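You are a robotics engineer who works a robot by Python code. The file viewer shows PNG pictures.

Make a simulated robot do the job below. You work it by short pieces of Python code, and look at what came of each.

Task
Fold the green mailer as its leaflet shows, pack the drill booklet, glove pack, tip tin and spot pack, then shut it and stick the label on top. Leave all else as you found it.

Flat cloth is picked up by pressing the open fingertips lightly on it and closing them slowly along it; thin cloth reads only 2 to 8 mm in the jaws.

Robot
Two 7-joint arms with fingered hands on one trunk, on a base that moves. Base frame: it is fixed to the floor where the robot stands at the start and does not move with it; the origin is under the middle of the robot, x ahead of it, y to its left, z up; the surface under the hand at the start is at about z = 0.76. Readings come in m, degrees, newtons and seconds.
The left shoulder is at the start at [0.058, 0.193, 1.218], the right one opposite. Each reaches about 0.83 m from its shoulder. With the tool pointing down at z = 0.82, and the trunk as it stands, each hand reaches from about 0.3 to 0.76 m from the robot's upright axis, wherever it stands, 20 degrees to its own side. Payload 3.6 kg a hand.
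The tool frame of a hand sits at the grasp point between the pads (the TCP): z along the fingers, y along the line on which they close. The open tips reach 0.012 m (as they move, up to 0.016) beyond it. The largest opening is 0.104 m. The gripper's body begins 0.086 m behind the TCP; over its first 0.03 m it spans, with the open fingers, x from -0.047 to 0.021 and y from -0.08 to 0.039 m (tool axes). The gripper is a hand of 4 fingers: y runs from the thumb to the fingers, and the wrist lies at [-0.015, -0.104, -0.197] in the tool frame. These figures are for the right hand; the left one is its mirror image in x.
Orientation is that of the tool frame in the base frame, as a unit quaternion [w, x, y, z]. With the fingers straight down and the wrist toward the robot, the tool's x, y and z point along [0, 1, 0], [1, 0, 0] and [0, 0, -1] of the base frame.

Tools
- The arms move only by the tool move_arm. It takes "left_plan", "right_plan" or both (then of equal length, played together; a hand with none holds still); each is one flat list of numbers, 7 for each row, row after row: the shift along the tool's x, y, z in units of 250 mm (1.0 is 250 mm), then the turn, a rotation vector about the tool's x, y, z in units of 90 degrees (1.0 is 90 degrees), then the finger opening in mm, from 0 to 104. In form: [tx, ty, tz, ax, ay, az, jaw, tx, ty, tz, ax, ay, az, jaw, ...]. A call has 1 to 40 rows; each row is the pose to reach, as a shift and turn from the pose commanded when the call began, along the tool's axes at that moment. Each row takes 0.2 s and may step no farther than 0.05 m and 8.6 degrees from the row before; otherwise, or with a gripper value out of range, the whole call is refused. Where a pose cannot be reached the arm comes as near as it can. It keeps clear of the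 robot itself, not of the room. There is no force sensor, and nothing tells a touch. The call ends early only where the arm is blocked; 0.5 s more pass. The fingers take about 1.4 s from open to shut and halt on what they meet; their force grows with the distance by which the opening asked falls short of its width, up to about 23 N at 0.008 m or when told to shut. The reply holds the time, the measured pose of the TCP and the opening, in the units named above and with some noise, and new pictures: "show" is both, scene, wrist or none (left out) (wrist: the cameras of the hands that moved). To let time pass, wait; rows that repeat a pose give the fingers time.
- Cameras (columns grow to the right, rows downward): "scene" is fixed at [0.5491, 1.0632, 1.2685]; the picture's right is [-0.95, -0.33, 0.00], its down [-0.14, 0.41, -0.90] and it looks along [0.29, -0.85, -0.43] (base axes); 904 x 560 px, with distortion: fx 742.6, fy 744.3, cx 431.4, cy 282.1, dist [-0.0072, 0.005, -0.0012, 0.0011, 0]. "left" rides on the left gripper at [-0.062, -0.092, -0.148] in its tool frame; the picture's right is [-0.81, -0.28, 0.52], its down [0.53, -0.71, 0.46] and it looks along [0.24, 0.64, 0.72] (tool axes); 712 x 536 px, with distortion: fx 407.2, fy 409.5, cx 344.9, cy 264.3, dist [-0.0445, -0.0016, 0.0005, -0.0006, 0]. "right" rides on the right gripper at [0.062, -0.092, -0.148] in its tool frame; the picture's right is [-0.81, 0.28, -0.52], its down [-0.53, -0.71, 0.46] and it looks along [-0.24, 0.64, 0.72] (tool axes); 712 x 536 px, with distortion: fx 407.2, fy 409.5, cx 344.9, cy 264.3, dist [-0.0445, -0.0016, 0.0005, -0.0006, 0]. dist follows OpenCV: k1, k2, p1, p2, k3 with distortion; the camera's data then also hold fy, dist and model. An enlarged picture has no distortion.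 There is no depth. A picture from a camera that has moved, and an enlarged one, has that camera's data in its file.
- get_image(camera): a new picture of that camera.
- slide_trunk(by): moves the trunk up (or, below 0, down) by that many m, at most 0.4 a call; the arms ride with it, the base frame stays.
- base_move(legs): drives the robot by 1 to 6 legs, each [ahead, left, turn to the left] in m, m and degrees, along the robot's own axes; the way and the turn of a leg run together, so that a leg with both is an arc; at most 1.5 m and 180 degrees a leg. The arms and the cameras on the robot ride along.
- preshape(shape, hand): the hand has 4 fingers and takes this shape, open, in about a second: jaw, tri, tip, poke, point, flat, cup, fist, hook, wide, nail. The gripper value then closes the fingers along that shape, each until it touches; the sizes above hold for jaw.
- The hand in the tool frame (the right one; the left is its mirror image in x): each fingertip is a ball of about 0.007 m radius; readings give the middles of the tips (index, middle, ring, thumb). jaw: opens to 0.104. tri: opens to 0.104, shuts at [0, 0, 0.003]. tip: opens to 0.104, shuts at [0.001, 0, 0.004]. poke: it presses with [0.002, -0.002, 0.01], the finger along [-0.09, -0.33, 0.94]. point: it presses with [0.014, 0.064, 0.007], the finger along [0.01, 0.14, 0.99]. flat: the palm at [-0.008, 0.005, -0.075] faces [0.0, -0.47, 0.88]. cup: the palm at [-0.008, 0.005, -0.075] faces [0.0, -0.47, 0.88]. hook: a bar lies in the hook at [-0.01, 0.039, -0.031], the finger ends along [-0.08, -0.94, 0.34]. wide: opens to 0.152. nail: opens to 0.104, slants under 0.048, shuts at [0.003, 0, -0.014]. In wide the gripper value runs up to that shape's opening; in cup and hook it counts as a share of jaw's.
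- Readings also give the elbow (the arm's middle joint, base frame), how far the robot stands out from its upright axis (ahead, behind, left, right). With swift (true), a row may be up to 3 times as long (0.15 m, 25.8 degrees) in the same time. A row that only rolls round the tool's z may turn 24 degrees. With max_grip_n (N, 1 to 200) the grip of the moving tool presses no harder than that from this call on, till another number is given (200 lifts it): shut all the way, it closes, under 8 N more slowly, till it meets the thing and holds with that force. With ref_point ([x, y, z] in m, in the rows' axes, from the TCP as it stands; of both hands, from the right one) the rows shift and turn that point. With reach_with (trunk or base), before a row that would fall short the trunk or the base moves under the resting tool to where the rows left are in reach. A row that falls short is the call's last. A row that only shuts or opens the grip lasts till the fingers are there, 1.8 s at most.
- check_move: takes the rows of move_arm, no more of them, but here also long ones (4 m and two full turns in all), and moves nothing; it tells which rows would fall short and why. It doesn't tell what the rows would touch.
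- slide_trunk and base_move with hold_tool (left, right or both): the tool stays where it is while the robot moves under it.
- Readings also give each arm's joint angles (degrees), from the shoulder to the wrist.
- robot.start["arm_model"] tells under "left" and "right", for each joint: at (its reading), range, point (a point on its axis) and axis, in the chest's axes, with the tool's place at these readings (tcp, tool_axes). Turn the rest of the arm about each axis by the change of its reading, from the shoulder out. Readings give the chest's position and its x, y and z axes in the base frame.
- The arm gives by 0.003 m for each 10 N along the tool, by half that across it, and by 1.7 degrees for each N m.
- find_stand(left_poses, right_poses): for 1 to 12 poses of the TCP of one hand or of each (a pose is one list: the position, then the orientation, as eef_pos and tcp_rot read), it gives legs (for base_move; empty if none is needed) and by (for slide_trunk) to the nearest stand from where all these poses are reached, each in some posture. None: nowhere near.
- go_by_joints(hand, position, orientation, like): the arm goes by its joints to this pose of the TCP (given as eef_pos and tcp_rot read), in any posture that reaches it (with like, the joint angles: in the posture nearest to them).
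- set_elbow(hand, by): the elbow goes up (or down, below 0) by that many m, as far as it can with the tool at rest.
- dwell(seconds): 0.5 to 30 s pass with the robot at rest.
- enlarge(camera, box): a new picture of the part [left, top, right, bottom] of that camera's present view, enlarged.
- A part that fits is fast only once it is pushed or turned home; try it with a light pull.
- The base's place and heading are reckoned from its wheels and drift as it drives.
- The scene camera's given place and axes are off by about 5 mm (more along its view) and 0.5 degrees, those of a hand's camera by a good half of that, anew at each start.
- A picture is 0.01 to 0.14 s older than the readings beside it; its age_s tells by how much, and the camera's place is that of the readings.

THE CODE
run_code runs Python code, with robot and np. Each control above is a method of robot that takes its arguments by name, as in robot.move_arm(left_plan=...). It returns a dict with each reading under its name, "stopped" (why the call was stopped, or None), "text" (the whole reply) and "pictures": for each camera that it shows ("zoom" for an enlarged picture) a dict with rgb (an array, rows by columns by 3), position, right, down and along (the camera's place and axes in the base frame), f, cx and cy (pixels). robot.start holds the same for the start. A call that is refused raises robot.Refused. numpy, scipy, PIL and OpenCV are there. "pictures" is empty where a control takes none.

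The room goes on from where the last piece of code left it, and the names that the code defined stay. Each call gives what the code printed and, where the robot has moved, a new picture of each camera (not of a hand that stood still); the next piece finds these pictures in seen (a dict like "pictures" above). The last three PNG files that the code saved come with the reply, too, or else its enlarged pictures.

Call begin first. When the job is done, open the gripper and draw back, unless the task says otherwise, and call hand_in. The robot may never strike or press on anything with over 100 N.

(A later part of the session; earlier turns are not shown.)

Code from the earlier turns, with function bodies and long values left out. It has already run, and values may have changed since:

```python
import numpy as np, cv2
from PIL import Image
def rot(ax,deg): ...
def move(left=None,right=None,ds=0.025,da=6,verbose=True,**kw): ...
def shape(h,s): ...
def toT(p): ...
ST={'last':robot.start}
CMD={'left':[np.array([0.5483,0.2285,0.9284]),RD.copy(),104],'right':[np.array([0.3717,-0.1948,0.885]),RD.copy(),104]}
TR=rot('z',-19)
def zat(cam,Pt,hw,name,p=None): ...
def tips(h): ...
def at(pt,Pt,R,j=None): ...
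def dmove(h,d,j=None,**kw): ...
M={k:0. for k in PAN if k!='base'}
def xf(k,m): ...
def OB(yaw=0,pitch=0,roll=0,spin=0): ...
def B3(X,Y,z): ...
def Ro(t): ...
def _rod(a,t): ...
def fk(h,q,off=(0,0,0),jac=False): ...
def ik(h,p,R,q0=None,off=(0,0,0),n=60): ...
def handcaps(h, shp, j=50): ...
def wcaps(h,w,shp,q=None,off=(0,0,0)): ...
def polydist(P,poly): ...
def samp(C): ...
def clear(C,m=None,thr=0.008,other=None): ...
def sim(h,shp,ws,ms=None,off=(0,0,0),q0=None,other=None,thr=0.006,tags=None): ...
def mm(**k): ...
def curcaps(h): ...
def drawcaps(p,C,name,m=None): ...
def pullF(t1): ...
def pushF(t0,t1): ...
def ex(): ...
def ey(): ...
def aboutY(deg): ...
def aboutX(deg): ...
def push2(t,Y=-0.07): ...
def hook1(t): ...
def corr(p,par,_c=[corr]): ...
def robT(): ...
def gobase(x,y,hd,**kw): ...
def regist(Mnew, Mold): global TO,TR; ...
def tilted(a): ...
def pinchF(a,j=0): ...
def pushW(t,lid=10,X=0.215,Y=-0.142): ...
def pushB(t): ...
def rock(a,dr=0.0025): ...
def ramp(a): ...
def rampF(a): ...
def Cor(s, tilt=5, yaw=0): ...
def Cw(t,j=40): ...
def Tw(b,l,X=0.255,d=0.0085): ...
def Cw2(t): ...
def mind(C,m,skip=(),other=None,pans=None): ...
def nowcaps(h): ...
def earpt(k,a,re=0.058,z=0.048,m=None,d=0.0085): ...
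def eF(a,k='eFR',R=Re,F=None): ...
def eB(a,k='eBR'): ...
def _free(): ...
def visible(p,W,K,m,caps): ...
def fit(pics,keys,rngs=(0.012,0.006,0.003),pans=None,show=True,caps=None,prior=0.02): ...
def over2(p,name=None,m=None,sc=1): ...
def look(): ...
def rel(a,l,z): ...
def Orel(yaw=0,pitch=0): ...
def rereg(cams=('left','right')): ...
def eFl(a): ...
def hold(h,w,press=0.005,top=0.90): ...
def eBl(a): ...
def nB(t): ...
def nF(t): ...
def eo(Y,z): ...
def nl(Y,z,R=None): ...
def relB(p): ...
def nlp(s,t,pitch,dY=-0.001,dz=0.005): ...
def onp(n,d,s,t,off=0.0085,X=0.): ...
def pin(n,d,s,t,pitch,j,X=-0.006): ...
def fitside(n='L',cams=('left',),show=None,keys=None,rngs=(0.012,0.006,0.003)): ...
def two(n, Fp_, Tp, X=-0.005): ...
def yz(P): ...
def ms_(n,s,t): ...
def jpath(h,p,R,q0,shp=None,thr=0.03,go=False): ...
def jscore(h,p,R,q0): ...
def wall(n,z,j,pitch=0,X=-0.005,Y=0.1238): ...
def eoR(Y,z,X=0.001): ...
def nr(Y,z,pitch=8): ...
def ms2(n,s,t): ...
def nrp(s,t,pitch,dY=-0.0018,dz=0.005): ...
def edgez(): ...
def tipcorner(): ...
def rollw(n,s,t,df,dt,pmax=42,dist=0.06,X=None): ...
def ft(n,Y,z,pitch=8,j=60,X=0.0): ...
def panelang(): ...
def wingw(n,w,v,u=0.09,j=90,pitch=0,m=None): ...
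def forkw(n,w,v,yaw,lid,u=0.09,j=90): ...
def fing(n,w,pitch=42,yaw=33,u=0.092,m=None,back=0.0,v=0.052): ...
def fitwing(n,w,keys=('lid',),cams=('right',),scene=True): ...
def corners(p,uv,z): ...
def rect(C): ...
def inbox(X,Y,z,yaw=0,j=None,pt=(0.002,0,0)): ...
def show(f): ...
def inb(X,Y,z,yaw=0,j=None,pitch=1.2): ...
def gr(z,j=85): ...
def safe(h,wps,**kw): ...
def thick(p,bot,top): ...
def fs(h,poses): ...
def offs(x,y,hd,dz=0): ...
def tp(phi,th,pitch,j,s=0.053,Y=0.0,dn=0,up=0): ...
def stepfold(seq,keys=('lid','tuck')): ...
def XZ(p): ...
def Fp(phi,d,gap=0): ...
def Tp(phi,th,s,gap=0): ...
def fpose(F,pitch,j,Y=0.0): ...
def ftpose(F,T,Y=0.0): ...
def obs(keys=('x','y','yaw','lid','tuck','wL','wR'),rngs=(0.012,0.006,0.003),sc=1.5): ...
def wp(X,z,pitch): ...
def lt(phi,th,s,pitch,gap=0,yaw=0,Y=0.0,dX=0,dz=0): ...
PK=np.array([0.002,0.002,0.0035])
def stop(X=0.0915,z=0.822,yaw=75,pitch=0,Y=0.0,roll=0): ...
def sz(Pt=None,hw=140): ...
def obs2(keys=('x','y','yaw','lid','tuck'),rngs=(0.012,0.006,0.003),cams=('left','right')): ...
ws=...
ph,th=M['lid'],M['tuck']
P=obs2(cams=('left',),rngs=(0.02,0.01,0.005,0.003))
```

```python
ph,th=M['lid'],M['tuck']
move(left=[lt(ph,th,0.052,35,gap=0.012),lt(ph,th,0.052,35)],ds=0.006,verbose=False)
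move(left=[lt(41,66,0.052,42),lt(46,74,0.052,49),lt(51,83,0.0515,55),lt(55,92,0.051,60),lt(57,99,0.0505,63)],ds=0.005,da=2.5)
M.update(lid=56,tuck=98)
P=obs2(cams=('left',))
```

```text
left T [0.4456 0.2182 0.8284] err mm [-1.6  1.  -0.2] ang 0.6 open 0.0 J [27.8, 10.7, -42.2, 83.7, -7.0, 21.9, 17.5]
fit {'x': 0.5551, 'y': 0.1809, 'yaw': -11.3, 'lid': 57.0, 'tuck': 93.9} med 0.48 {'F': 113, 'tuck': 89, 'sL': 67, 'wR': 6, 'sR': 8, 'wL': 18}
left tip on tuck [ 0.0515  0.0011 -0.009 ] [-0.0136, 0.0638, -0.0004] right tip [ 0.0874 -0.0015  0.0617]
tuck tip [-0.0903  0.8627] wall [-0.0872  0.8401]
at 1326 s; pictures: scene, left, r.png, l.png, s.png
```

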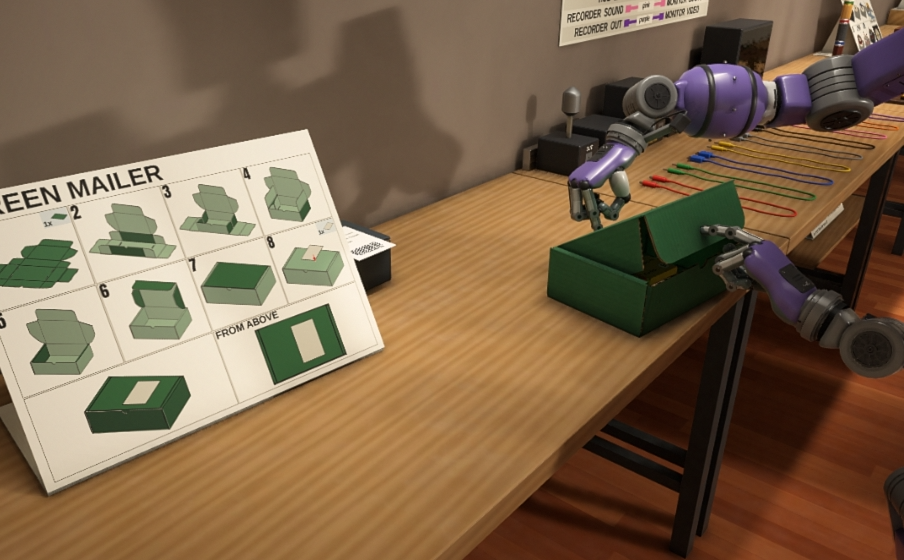

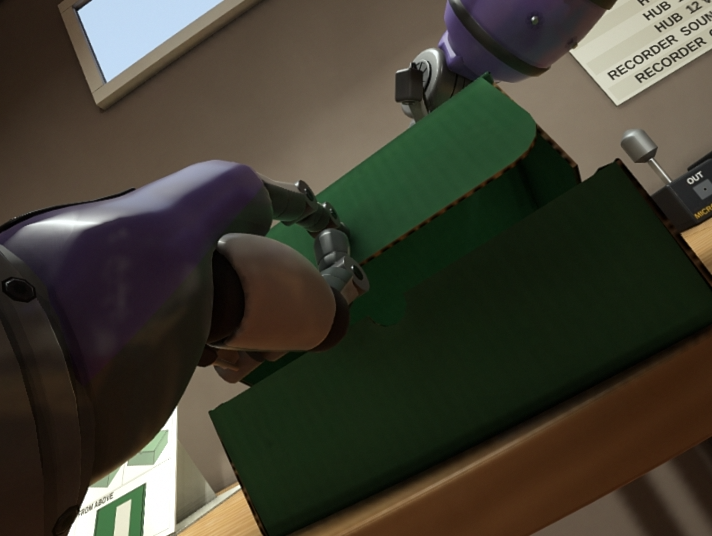

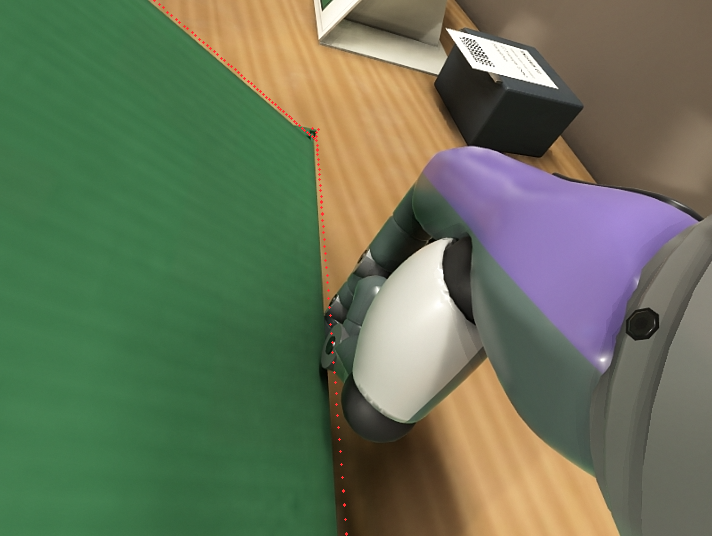

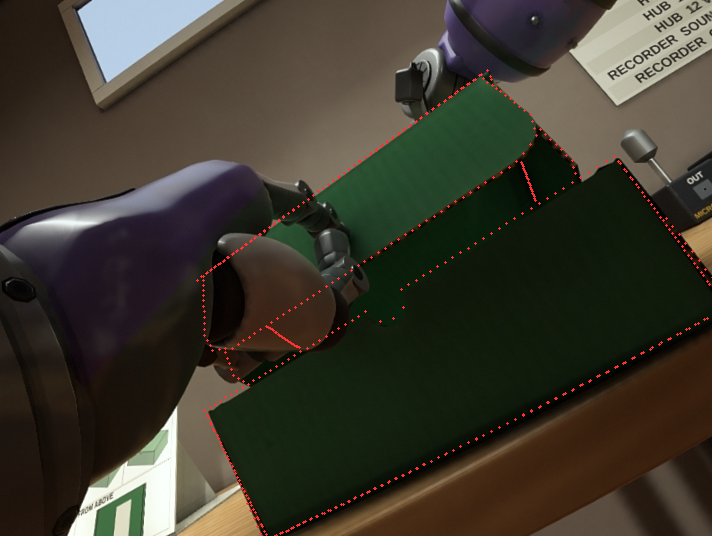

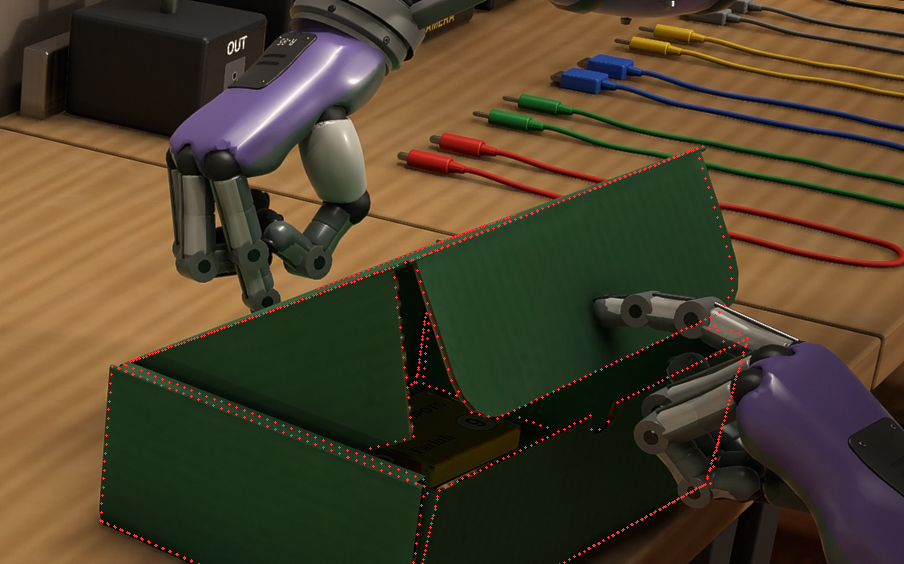

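```python
move(left=[lt(59,98,0.0515,64,dX=0.001),lt(61.5,100,0.0515,65,dX=0.002)],ds=0.003,da=2)
M.update(lid=61.5,tuck=99.5)
P=obs2(cams=('left',),rngs=(0.008,0.004,0.003))
```

```text
left T [0.4498 0.2163 0.8135] err mm [-0.7  0.7  0.2] ang 0.5 open 0.0965 J [27.9, 7.9, -41.0, 77.2, -7.0, 28.3, 15.7]
fit {'x': 0.5552, 'y': 0.1806, 'yaw': -11.3, 'lid': 61.0, 'tuck': 99.3} med 0.46 {'F': 99, 'tuck': 87, 'sL': 67, 'wR': 4, 'sR': 9, 'wL': 15}
left tip on tuck [ 0.0517  0.0009 -0.0076] [-0.0135, 0.0628, 0.0002] right tip [ 0.0875 -0.0012  0.0615]
tuck tip [-0.0851  0.8479] wall [-0.0872  0.8401]
at 1328 s; pictures: scene, left, r.png, l.png, s.png
```

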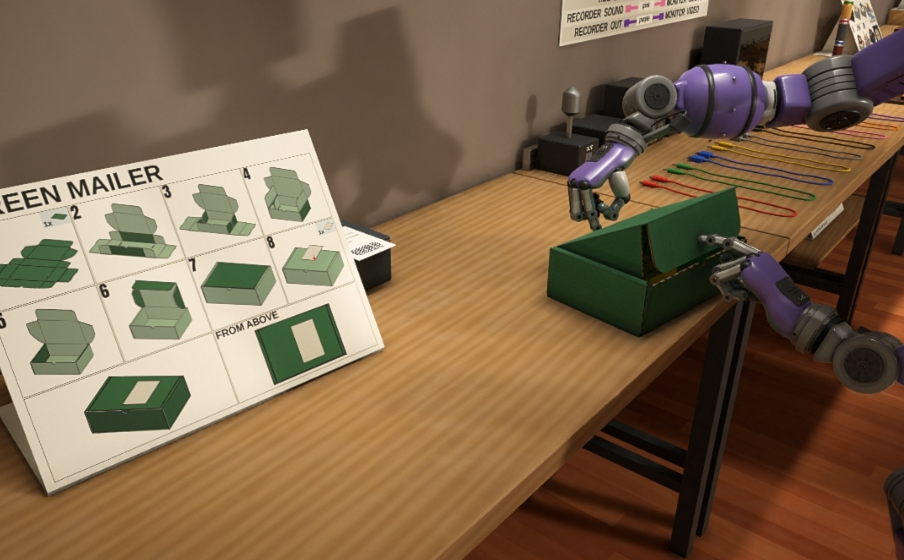

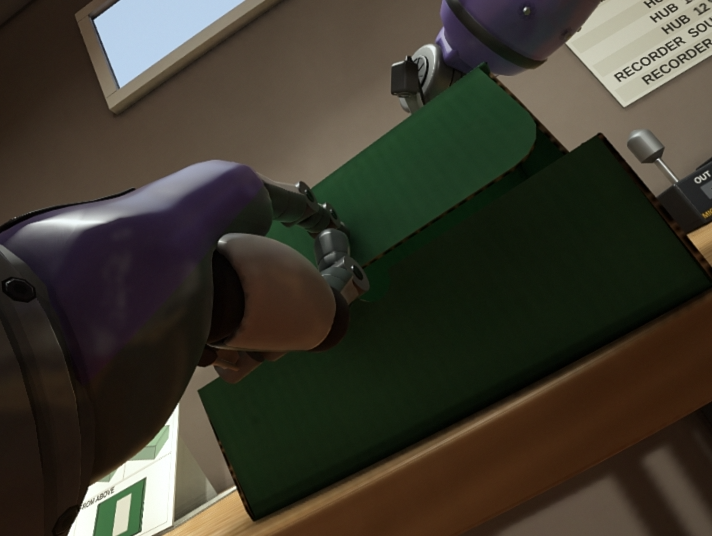

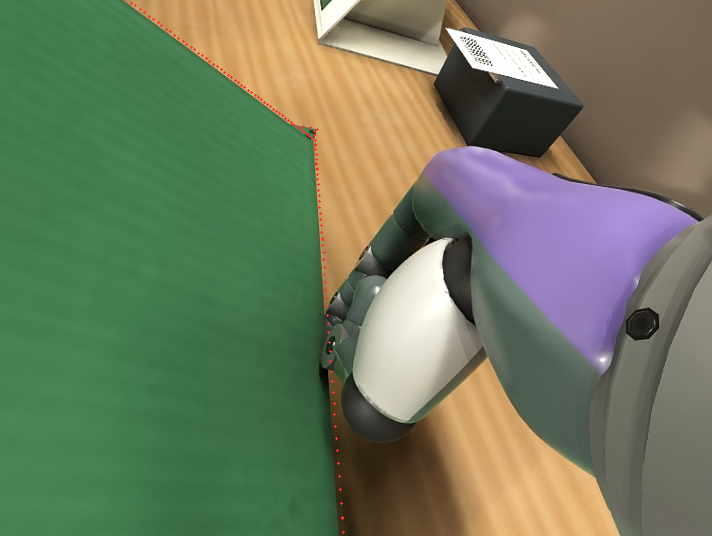

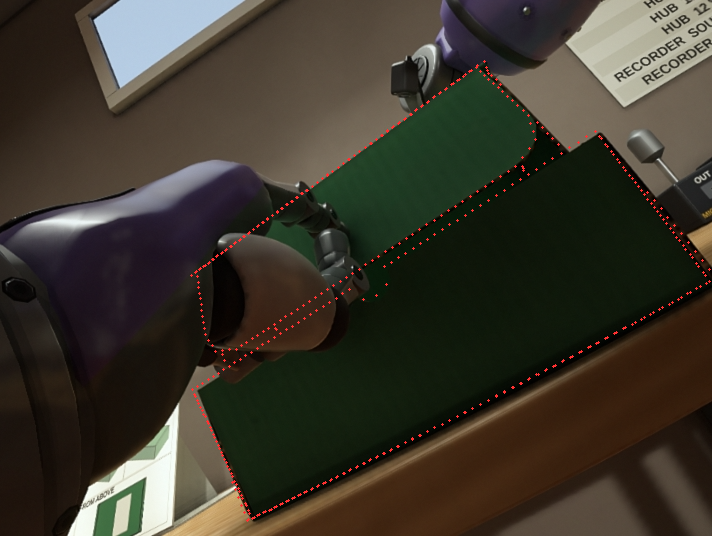

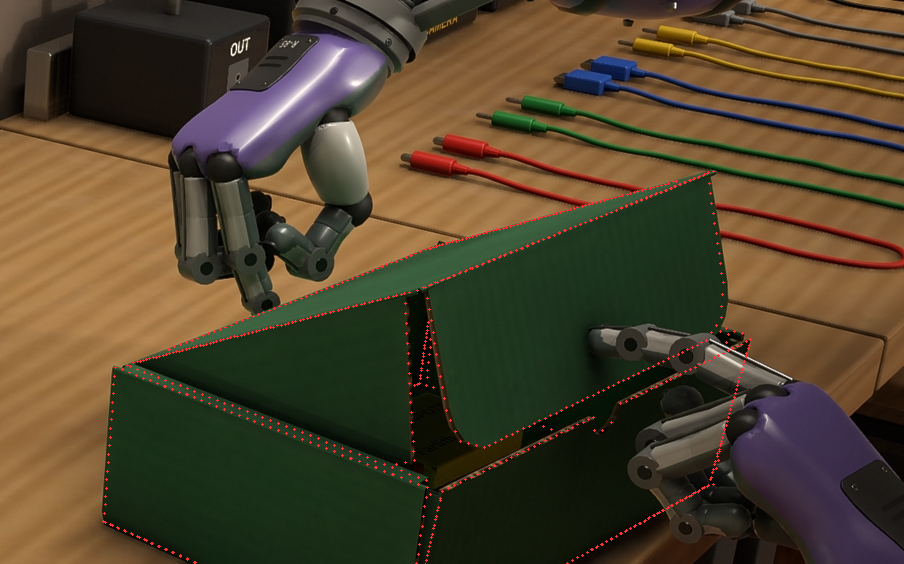

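```python
def dB(h,dX,dY,dz,**kw): return dmove(h,rot('z',M['yaw'])@np.array([dX,dY,dz]),**kw)
dB('left',0.0025,0,-0.003,ds=0.002,verbose=False)
dB('left',0.0005,0,-0.011,ds=0.003)
M.update(lid=66,tuck=100)
P=obs2(cams=('left',),rngs=(0.008,0.004,0.003))
```

```text
left T [0.4522 0.2138 0.8002] err mm [-1.2 -1.2  0.9] ang 0.5 open 0.0 J [28.8, 6.4, -41.0, 72.3, -7.1, 31.6, 15.1]
fit {'x': 0.5517, 'y': 0.1783, 'yaw': -13.5, 'lid': 66.6, 'tuck': 108.9} med 0.58 {'F': 103, 'tuck': 66, 'sL': 70, 'wR': 10, 'sR': 8, 'wL': 12}
left tip on tuck [ 0.0468 -0.0018 -0.0089] [-0.0141, 0.062, 0.0001] right tip [ 0.086  -0.0018  0.0644]
tuck tip [-0.0729  0.8295] wall [-0.0872  0.8401]
at 1330 s; pictures: scene, left, r.png, l.png, s.png
```

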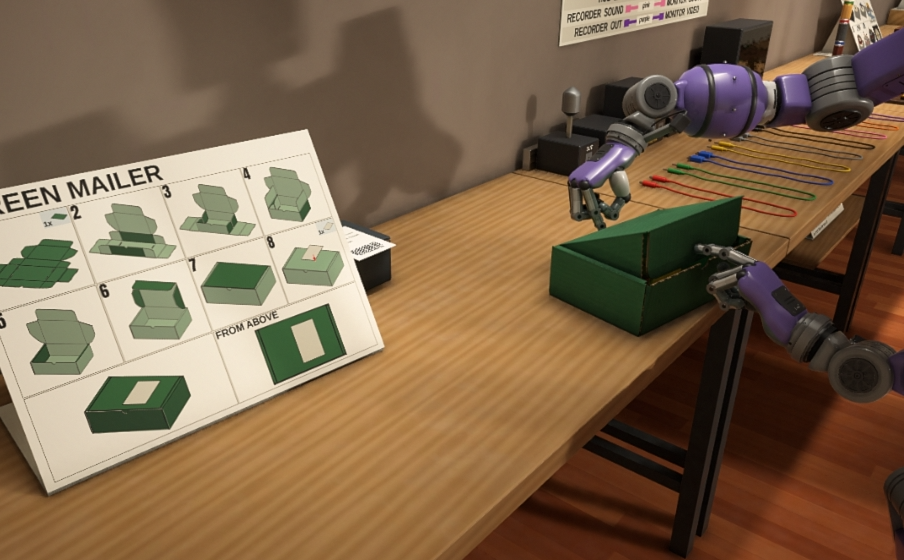

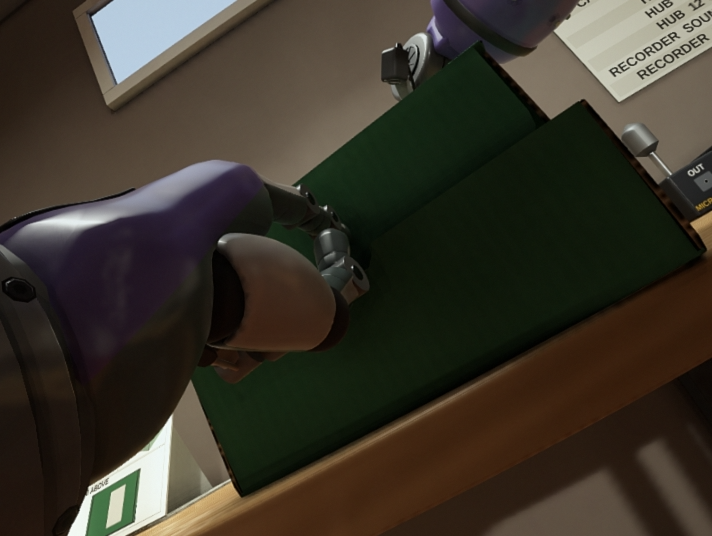

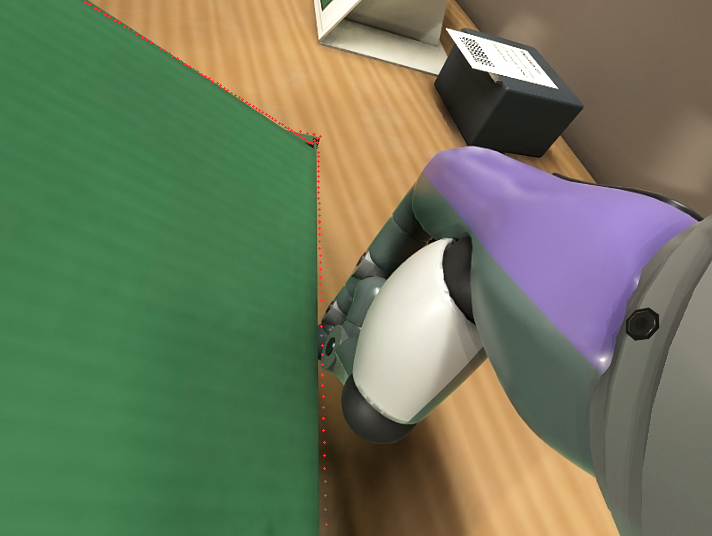

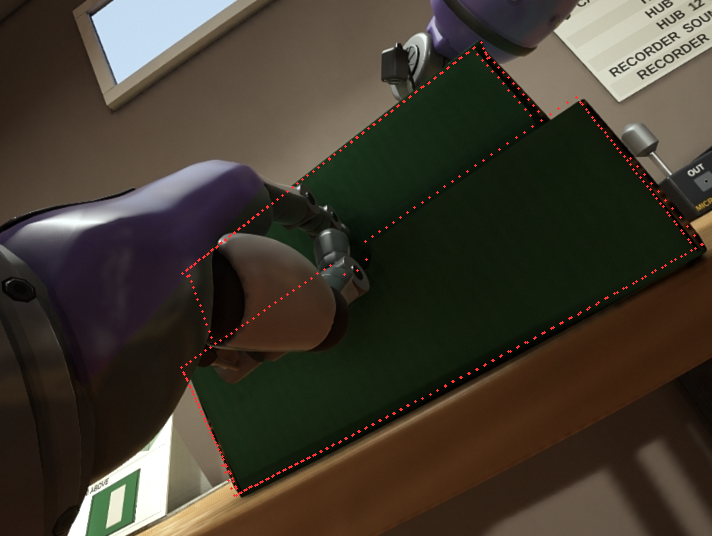

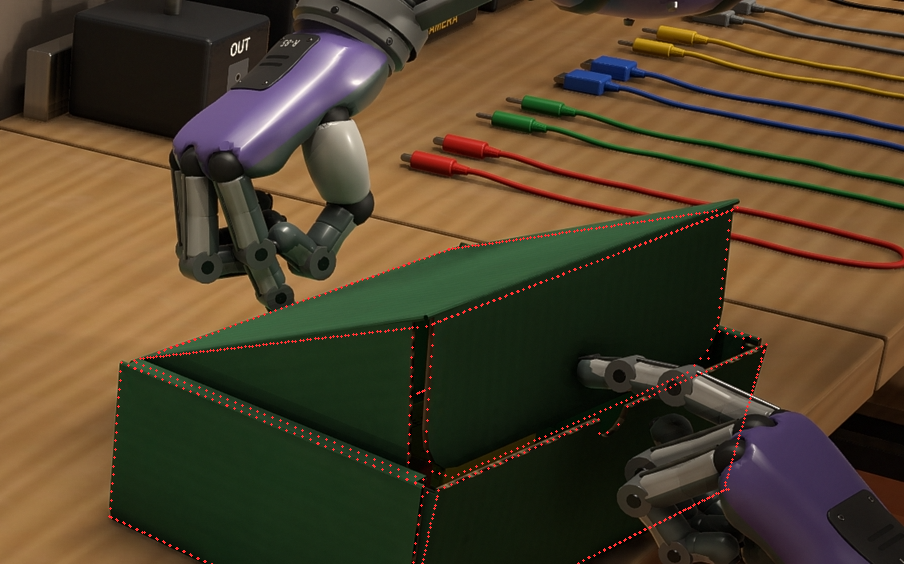

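```python
print(ST['last']['right_fingertips'])
Z=TR@rot('z',M['yaw'])
move(left=[(CMD['left'][0]+Z@[-0.008,0,-0.004],None,None)],right=[(CMD['right'][0]+Z@[0.03,0,0.0],None,None)],ds=0.005)
M.update(lid=68,tuck=98)
P=obs2(cams=('left',),rngs=(0.012,0.006,0.003))
```

```text
[[0.0041, -0.0069, 0.0], [-0.0081, -0.004, -0.047], [-0.025, -0.0069, -0.0544], [0.0063, -0.0033, -0.0417]]
left T [0.4463 0.2183 0.7947] err mm [ 0.7  1.4 -0.6] ang 0.2 open 0.0959 J [28.2, 7.2, -40.8, 72.6, -7.0, 31.7, 15.1]
right T [0.6711 0.1514 0.827 ] err mm [ 0.5 -1.1  0.1] ang 0.3 open 0.0 J [63.8, 38.0, -26.8, 59.4, 73.1, -60.8, -24.6]
fit {'x': 0.5569, 'y': 0.1771, 'yaw': -13.0, 'lid': 64.3, 'tuck': 97.8} med 0.60 {'F': 113, 'tuck': 63, 'sL': 70, 'wR': 2, 'sR': 8, 'wL': 13}
left tip on tuck [ 0.0639  0.0019 -0.0074] [-0.0143, 0.0612, 0.0007] right tip [0.1128 0.0005 0.062 ]
tuck tip [-0.087  0.839] wall [-0.0872  0.8401]
at 1333 s; pictures: scene, right, left, r.png, l.png, s.png
```

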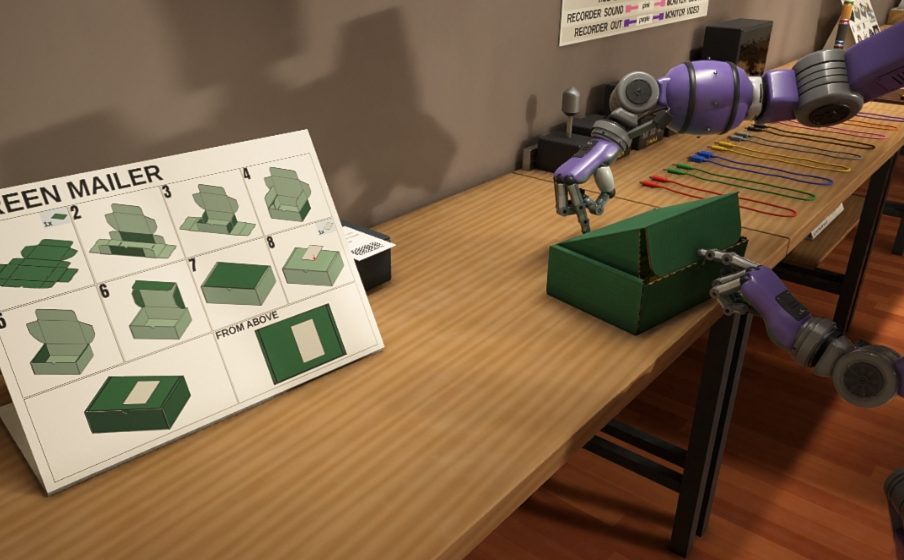

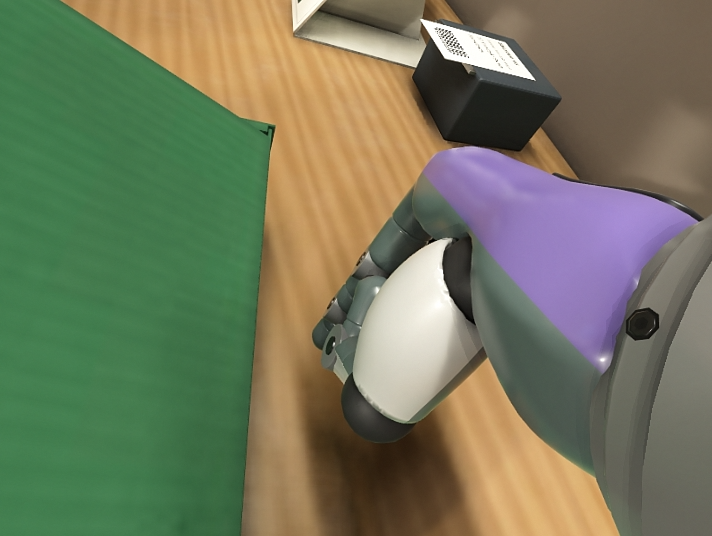

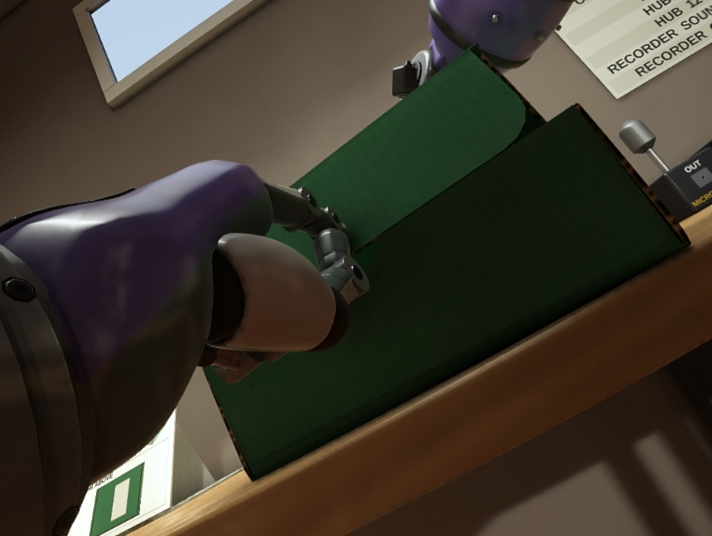

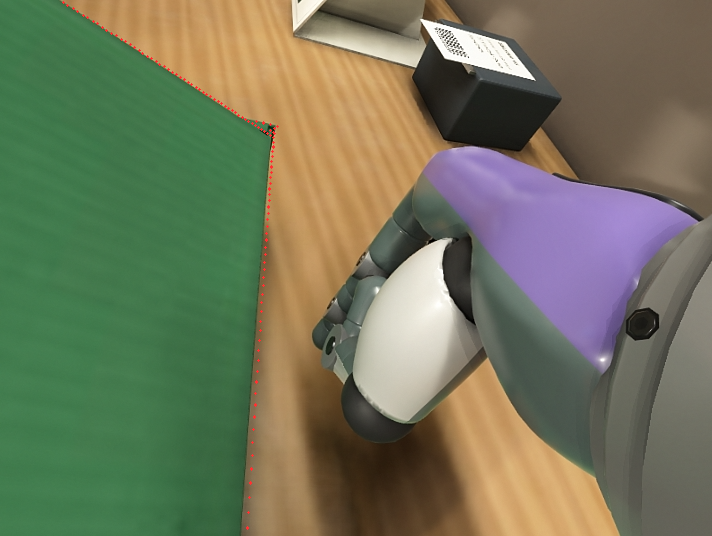

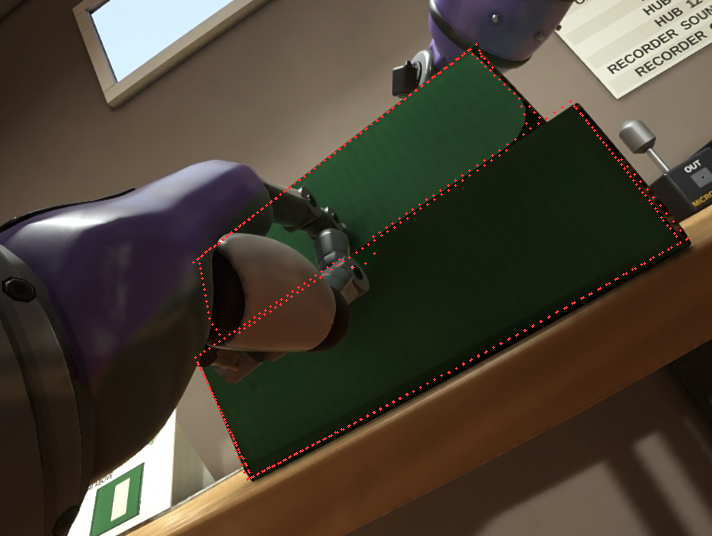

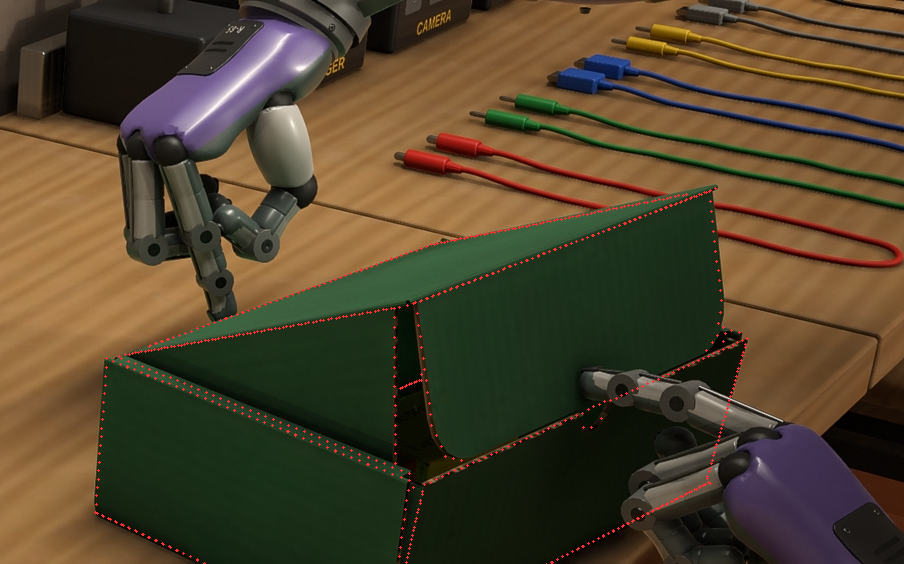

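```python
z=zat('scene',B3(-0.085,0.06,0.84),55,'/tmp/t.png')
z=zat('left',B3(-0.085,-0.06,0.84),90,'/tmp/t2.png')
im=np.clip((z['rgb']/255.)**0.55*255,0,255).astype(np.uint8); Image.fromarray(im).save('/tmp/t2.png')
```

```text
at 1333 s; pictures: t.png, t2.png
```

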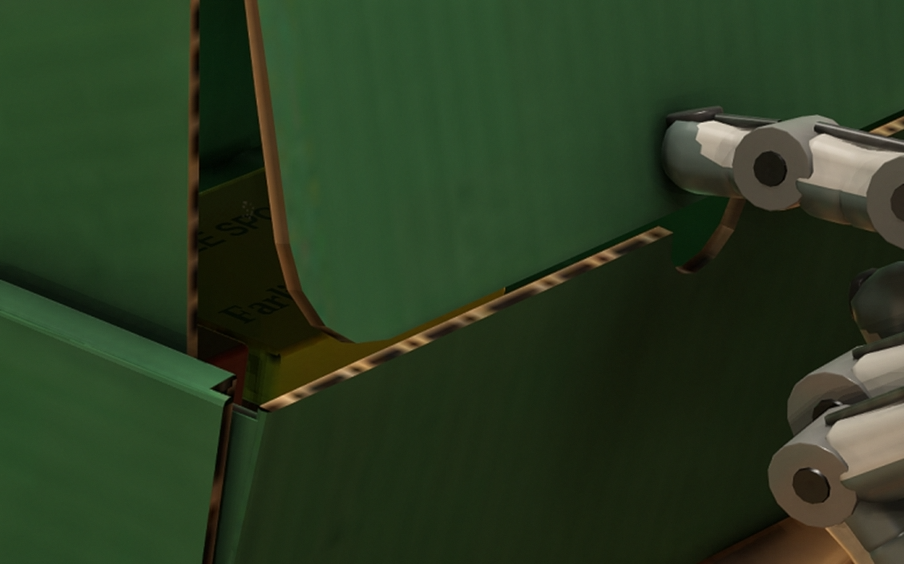

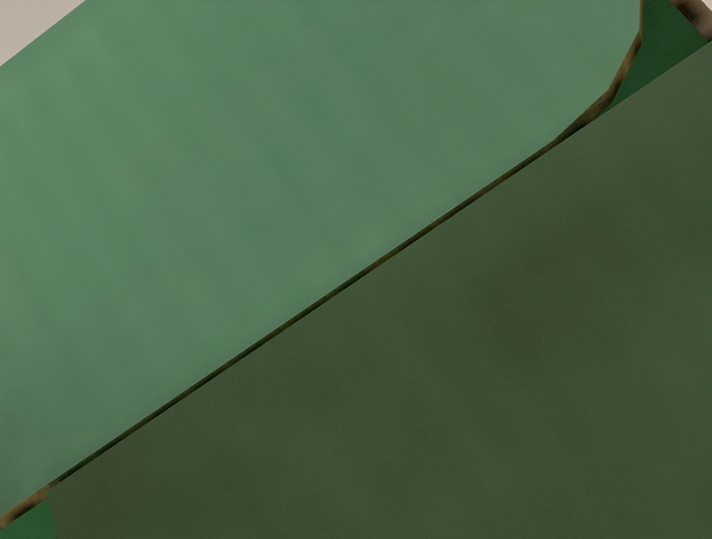

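```python
def rl(phi,d,gap=0,Y=0.0,roll=8,yaw=65):
    F=Fp(phi,d,gap); return at(PK,B3(F[0],Y,F[1]),OB(yaw,0,roll),None)
move(right=[stop(X=0.115,z=0.90,yaw=66,roll=12)],verbose=False)
shape('right','poke')
ph=M['lid']
ws=[stop(X=0.06,z=0.925,yaw=65,roll=8),rl(ph,0.118,0.02),rl(ph,0.118,0.003)]
sim('right','poke',[(w[0],w[1],50) for w in ws],thr=0.015,other=nowcaps('left'))
safe('right',ws,ds=0.015)
P=obs2(cams=('left',),rngs=(0.005,0.003))
R_,t_=xf('lid',M); print(((toT(tips('right'))[0]-t_)@R_-[0.16,0,0]).round(4))
```

```text
right poke 0.0 [[0.0032, -0.0016, 0.0036], [-0.0081, -0.004, -0.047], [-0.025, -0.0069, -0.0544], [0.0063, -0.0033, -0.0417]] None
0 ok [ 61  49 -29  95  62 -68   9] {}
1 ok [ 54  51 -30 110  54 -69  22] {}
2 ok [ 52  50 -31 111  52 -67  23] {'lid:f0': 3}
right T [0.5369 0.1787 0.9039] err mm [-0.6  0.  -0.1] ang 0.2 open 0.0 J [51.4, 49.3, -29.7, 110.7, 51.8, -68.1, 22.3]
fit {'x': 0.5587, 'y': 0.1764, 'yaw': -13.0, 'lid': 63.8, 'tuck': 96.8} med 0.53 {'F': 111, 'tuck': 81, 'sL': 72, 'wR': 2, 'sR': 8, 'wL': 13}
left tip on tuck [ 0.0633  0.0014 -0.0083] [-0.0141, 0.0623, 0.0003] right tip [-0.0258 -0.0026  0.1385]
tuck tip [-0.0883  0.841 ] wall [-0.0872  0.8401]
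[ 0.1227 -0.0026 -0.008 ]
at 1338 s; pictures: scene, right, left, r.png, l.png, s.png
```

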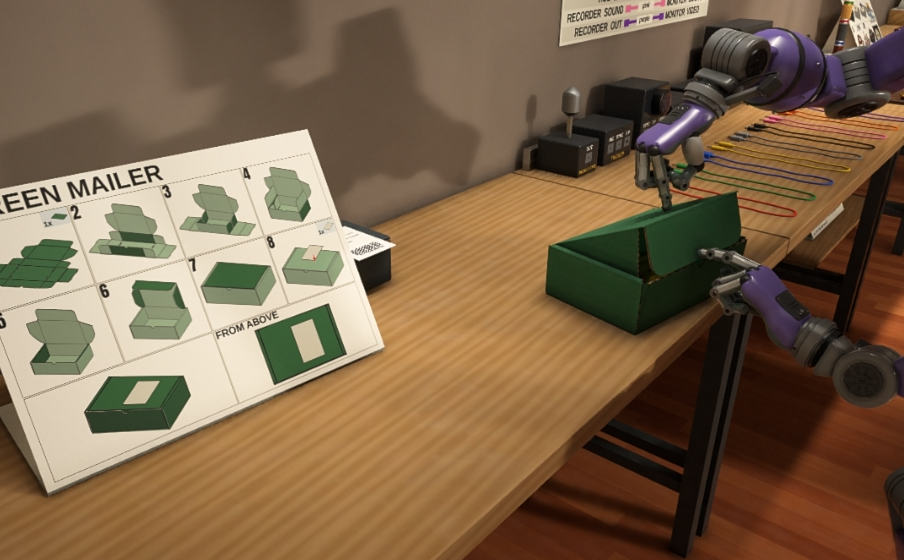

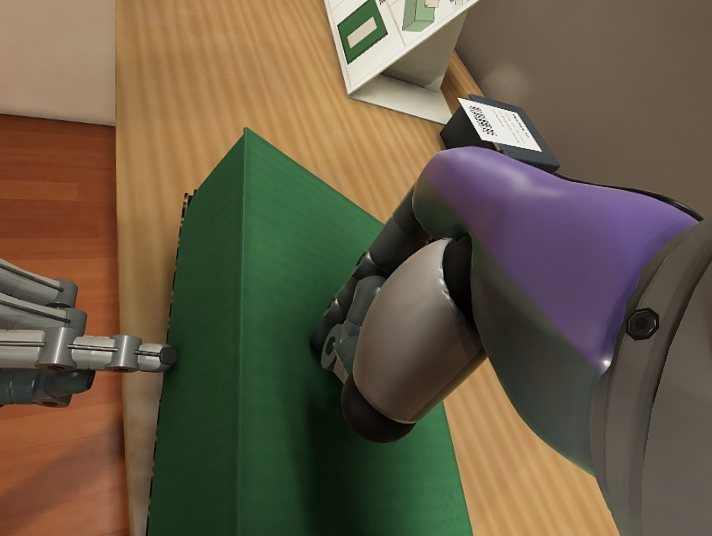

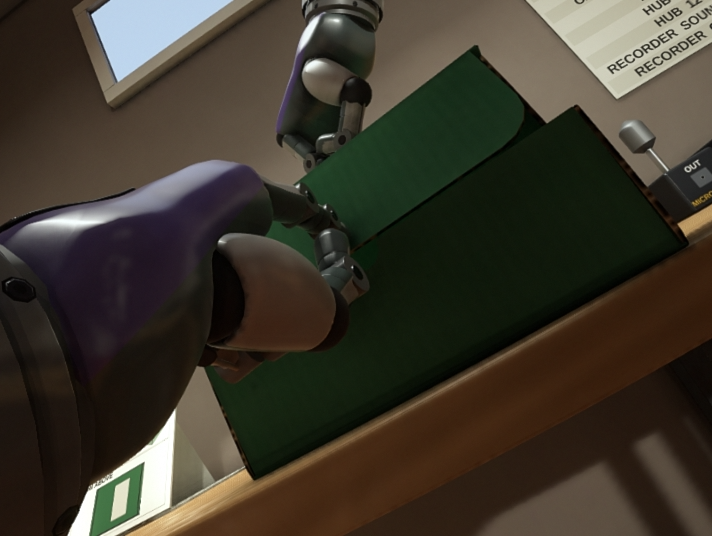

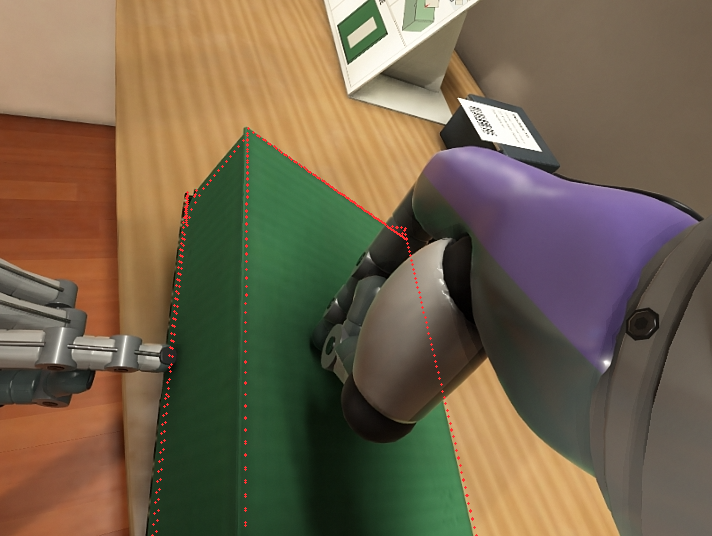

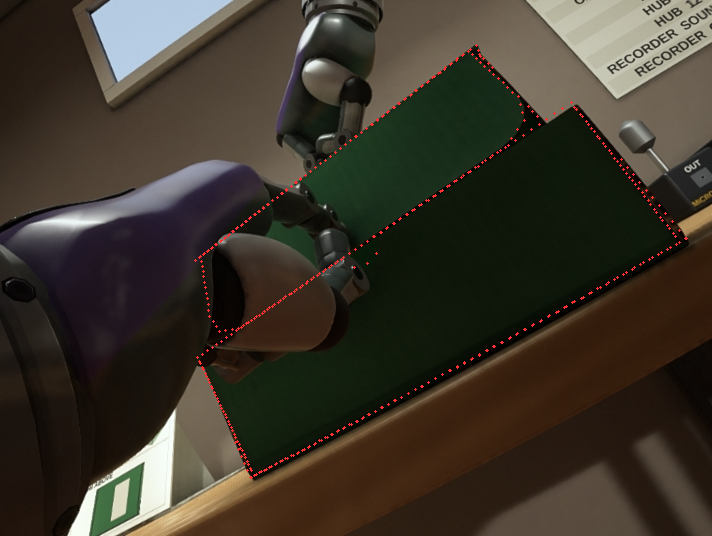

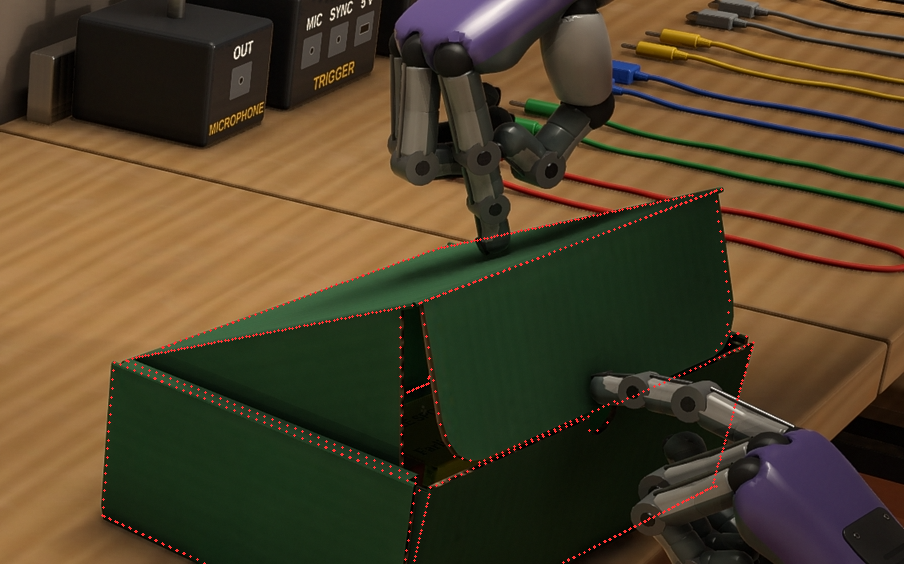

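```python
dB('left',0.0055,0,0.0,ds=0.003)
M.update(tuck=101)
P=obs2(cams=('left',),rngs=(0.006,0.003))
z=zat('scene',B3(-0.085,0.06,0.84),55,'/tmp/t.png')
```

```text
left T [0.4514 0.217  0.7966] err mm [0.4 1.3 1.3] ang 0.2 open 0.096 J [28.9, 6.4, -40.9, 71.4, -7.0, 32.0, 15.1]
fit {'x': 0.5624, 'y': 0.176, 'yaw': -12.6, 'lid': 64.0, 'tuck': 97.6} med 0.46 {'F': 112, 'tuck': 65, 'sL': 69, 'wR': 2, 'sR': 7, 'wL': 13}
left tip on tuck [ 0.062   0.0023 -0.0082] [-0.0141, 0.0623, 0.0003] right tip [-0.0292 -0.0025  0.1385]
tuck tip [-0.0874  0.84  ] wall [-0.0872  0.8401]
at 1339 s; pictures: scene, left, l.png, s.png, t.png
```

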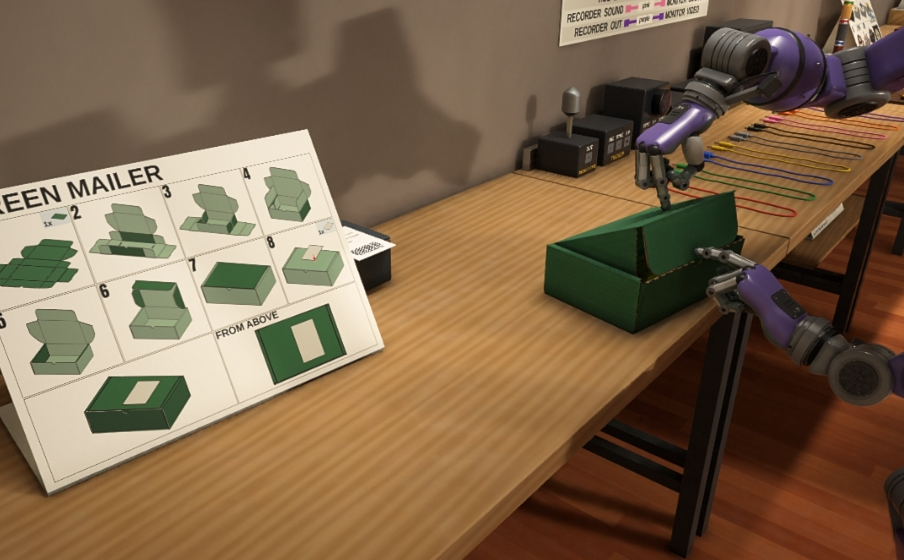

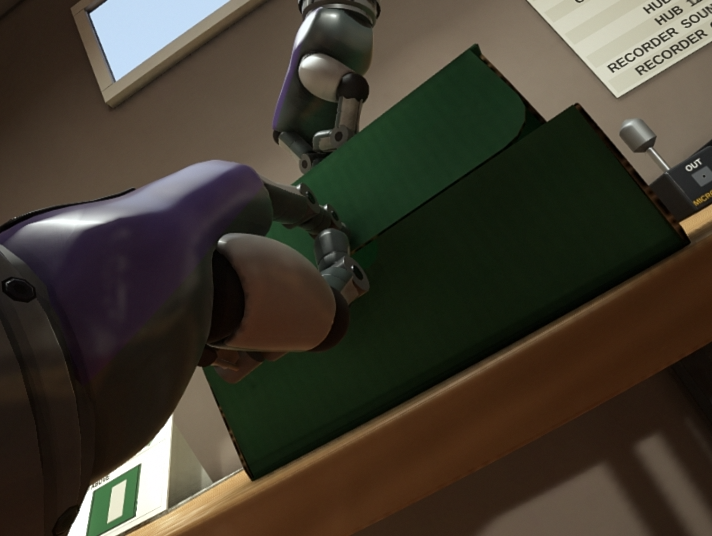

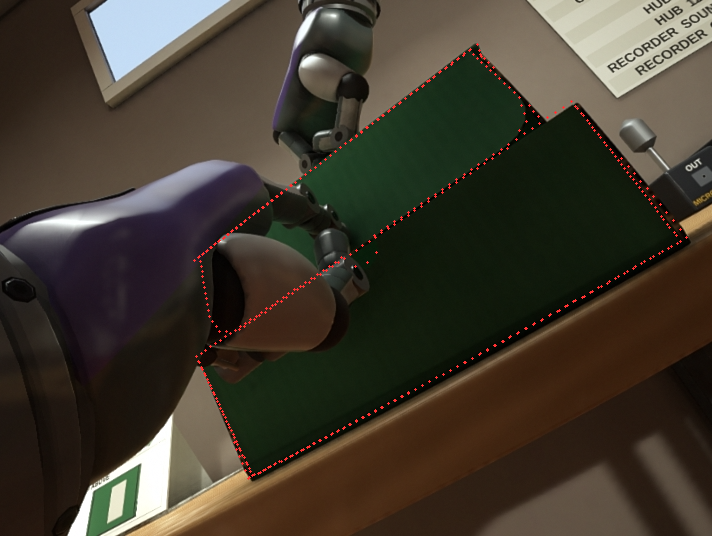

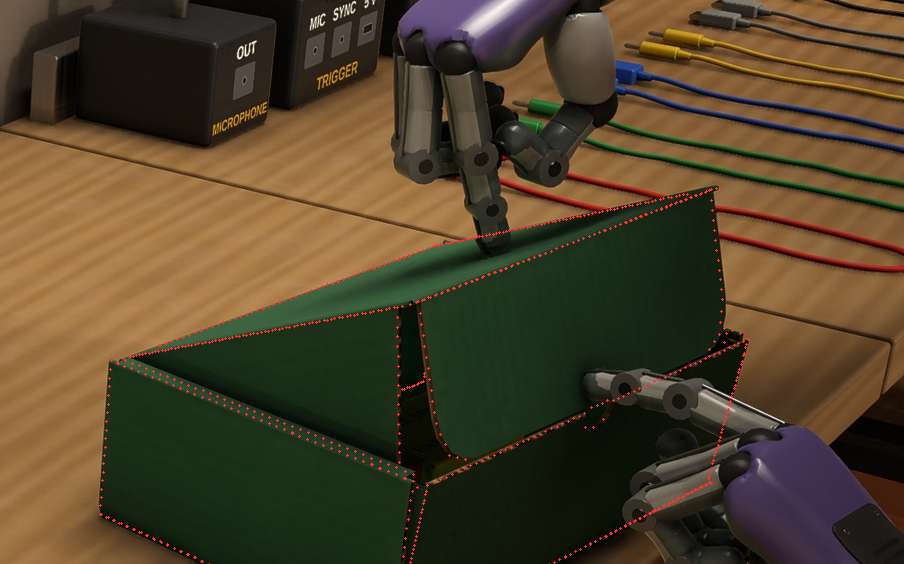

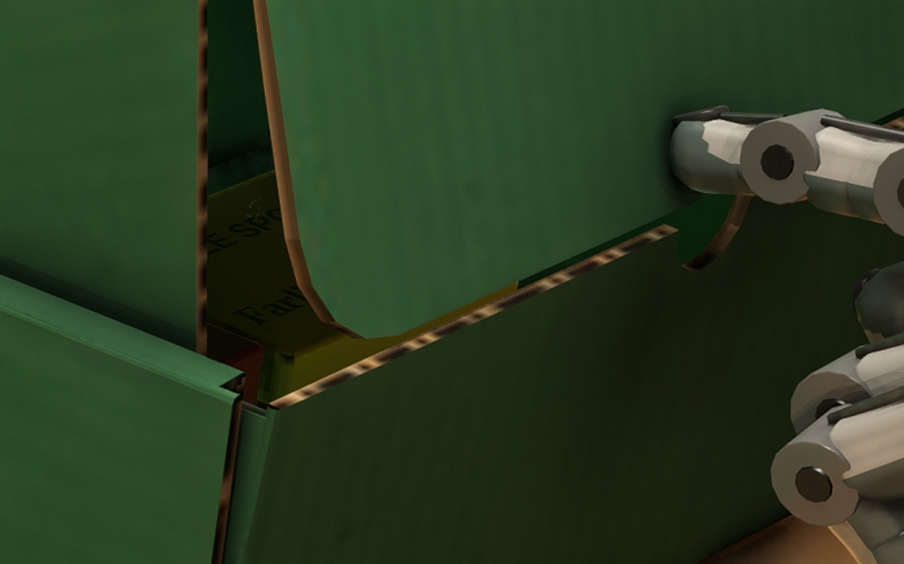

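```python
Z=TR@rot('z',M['yaw']); L0=CMD['left'][0].copy(); R0=CMD['right'][0].copy()
move(left=[(L0+Z@[0.002,0,-0.001],None,None),(L0+Z@[0.004,0,-0.008],None,None)],right=[(R0+Z@[-0.001,0,-0.002],None,None),(R0+Z@[-0.003,0,-0.007],None,None)],ds=0.002)
M.update(lid=67,tuck=99)
P=obs2(cams=('left',),rngs=(0.006,0.003))
z=zat('scene',B3(-0.085,0.06,0.84),55,'/tmp/t.png')
```

```text
left T [0.4544 0.2163 0.7882] err mm [-0.5  1.5  0.9] ang 0.2 open 0.0959 J [29.8, 5.1, -40.9, 68.1, -7.1, 33.9, 14.6]
right T [0.535  0.1796 0.8974] err mm [0.4 0.3 0.4] ang 0.1 open 0.0 J [50.6, 49.2, -29.9, 110.8, 51.0, -67.4, 22.4]
fit {'x': 0.5643, 'y': 0.176, 'yaw': -12.4, 'lid': 68.4, 'tuck': 99.4} med 0.45 {'F': 95, 'tuck': 37, 'sL': 70, 'sR': 8, 'wL': 11}
left tip on tuck [ 0.0557  0.0024 -0.0092] [-0.014, 0.0633, 0.0003] right tip [-0.0311 -0.0014  0.1321]
tuck tip [-0.0846  0.8266] wall [-0.0872  0.8401]
at 1341 s; pictures: scene, right, left, l.png, s.png, t.png
```

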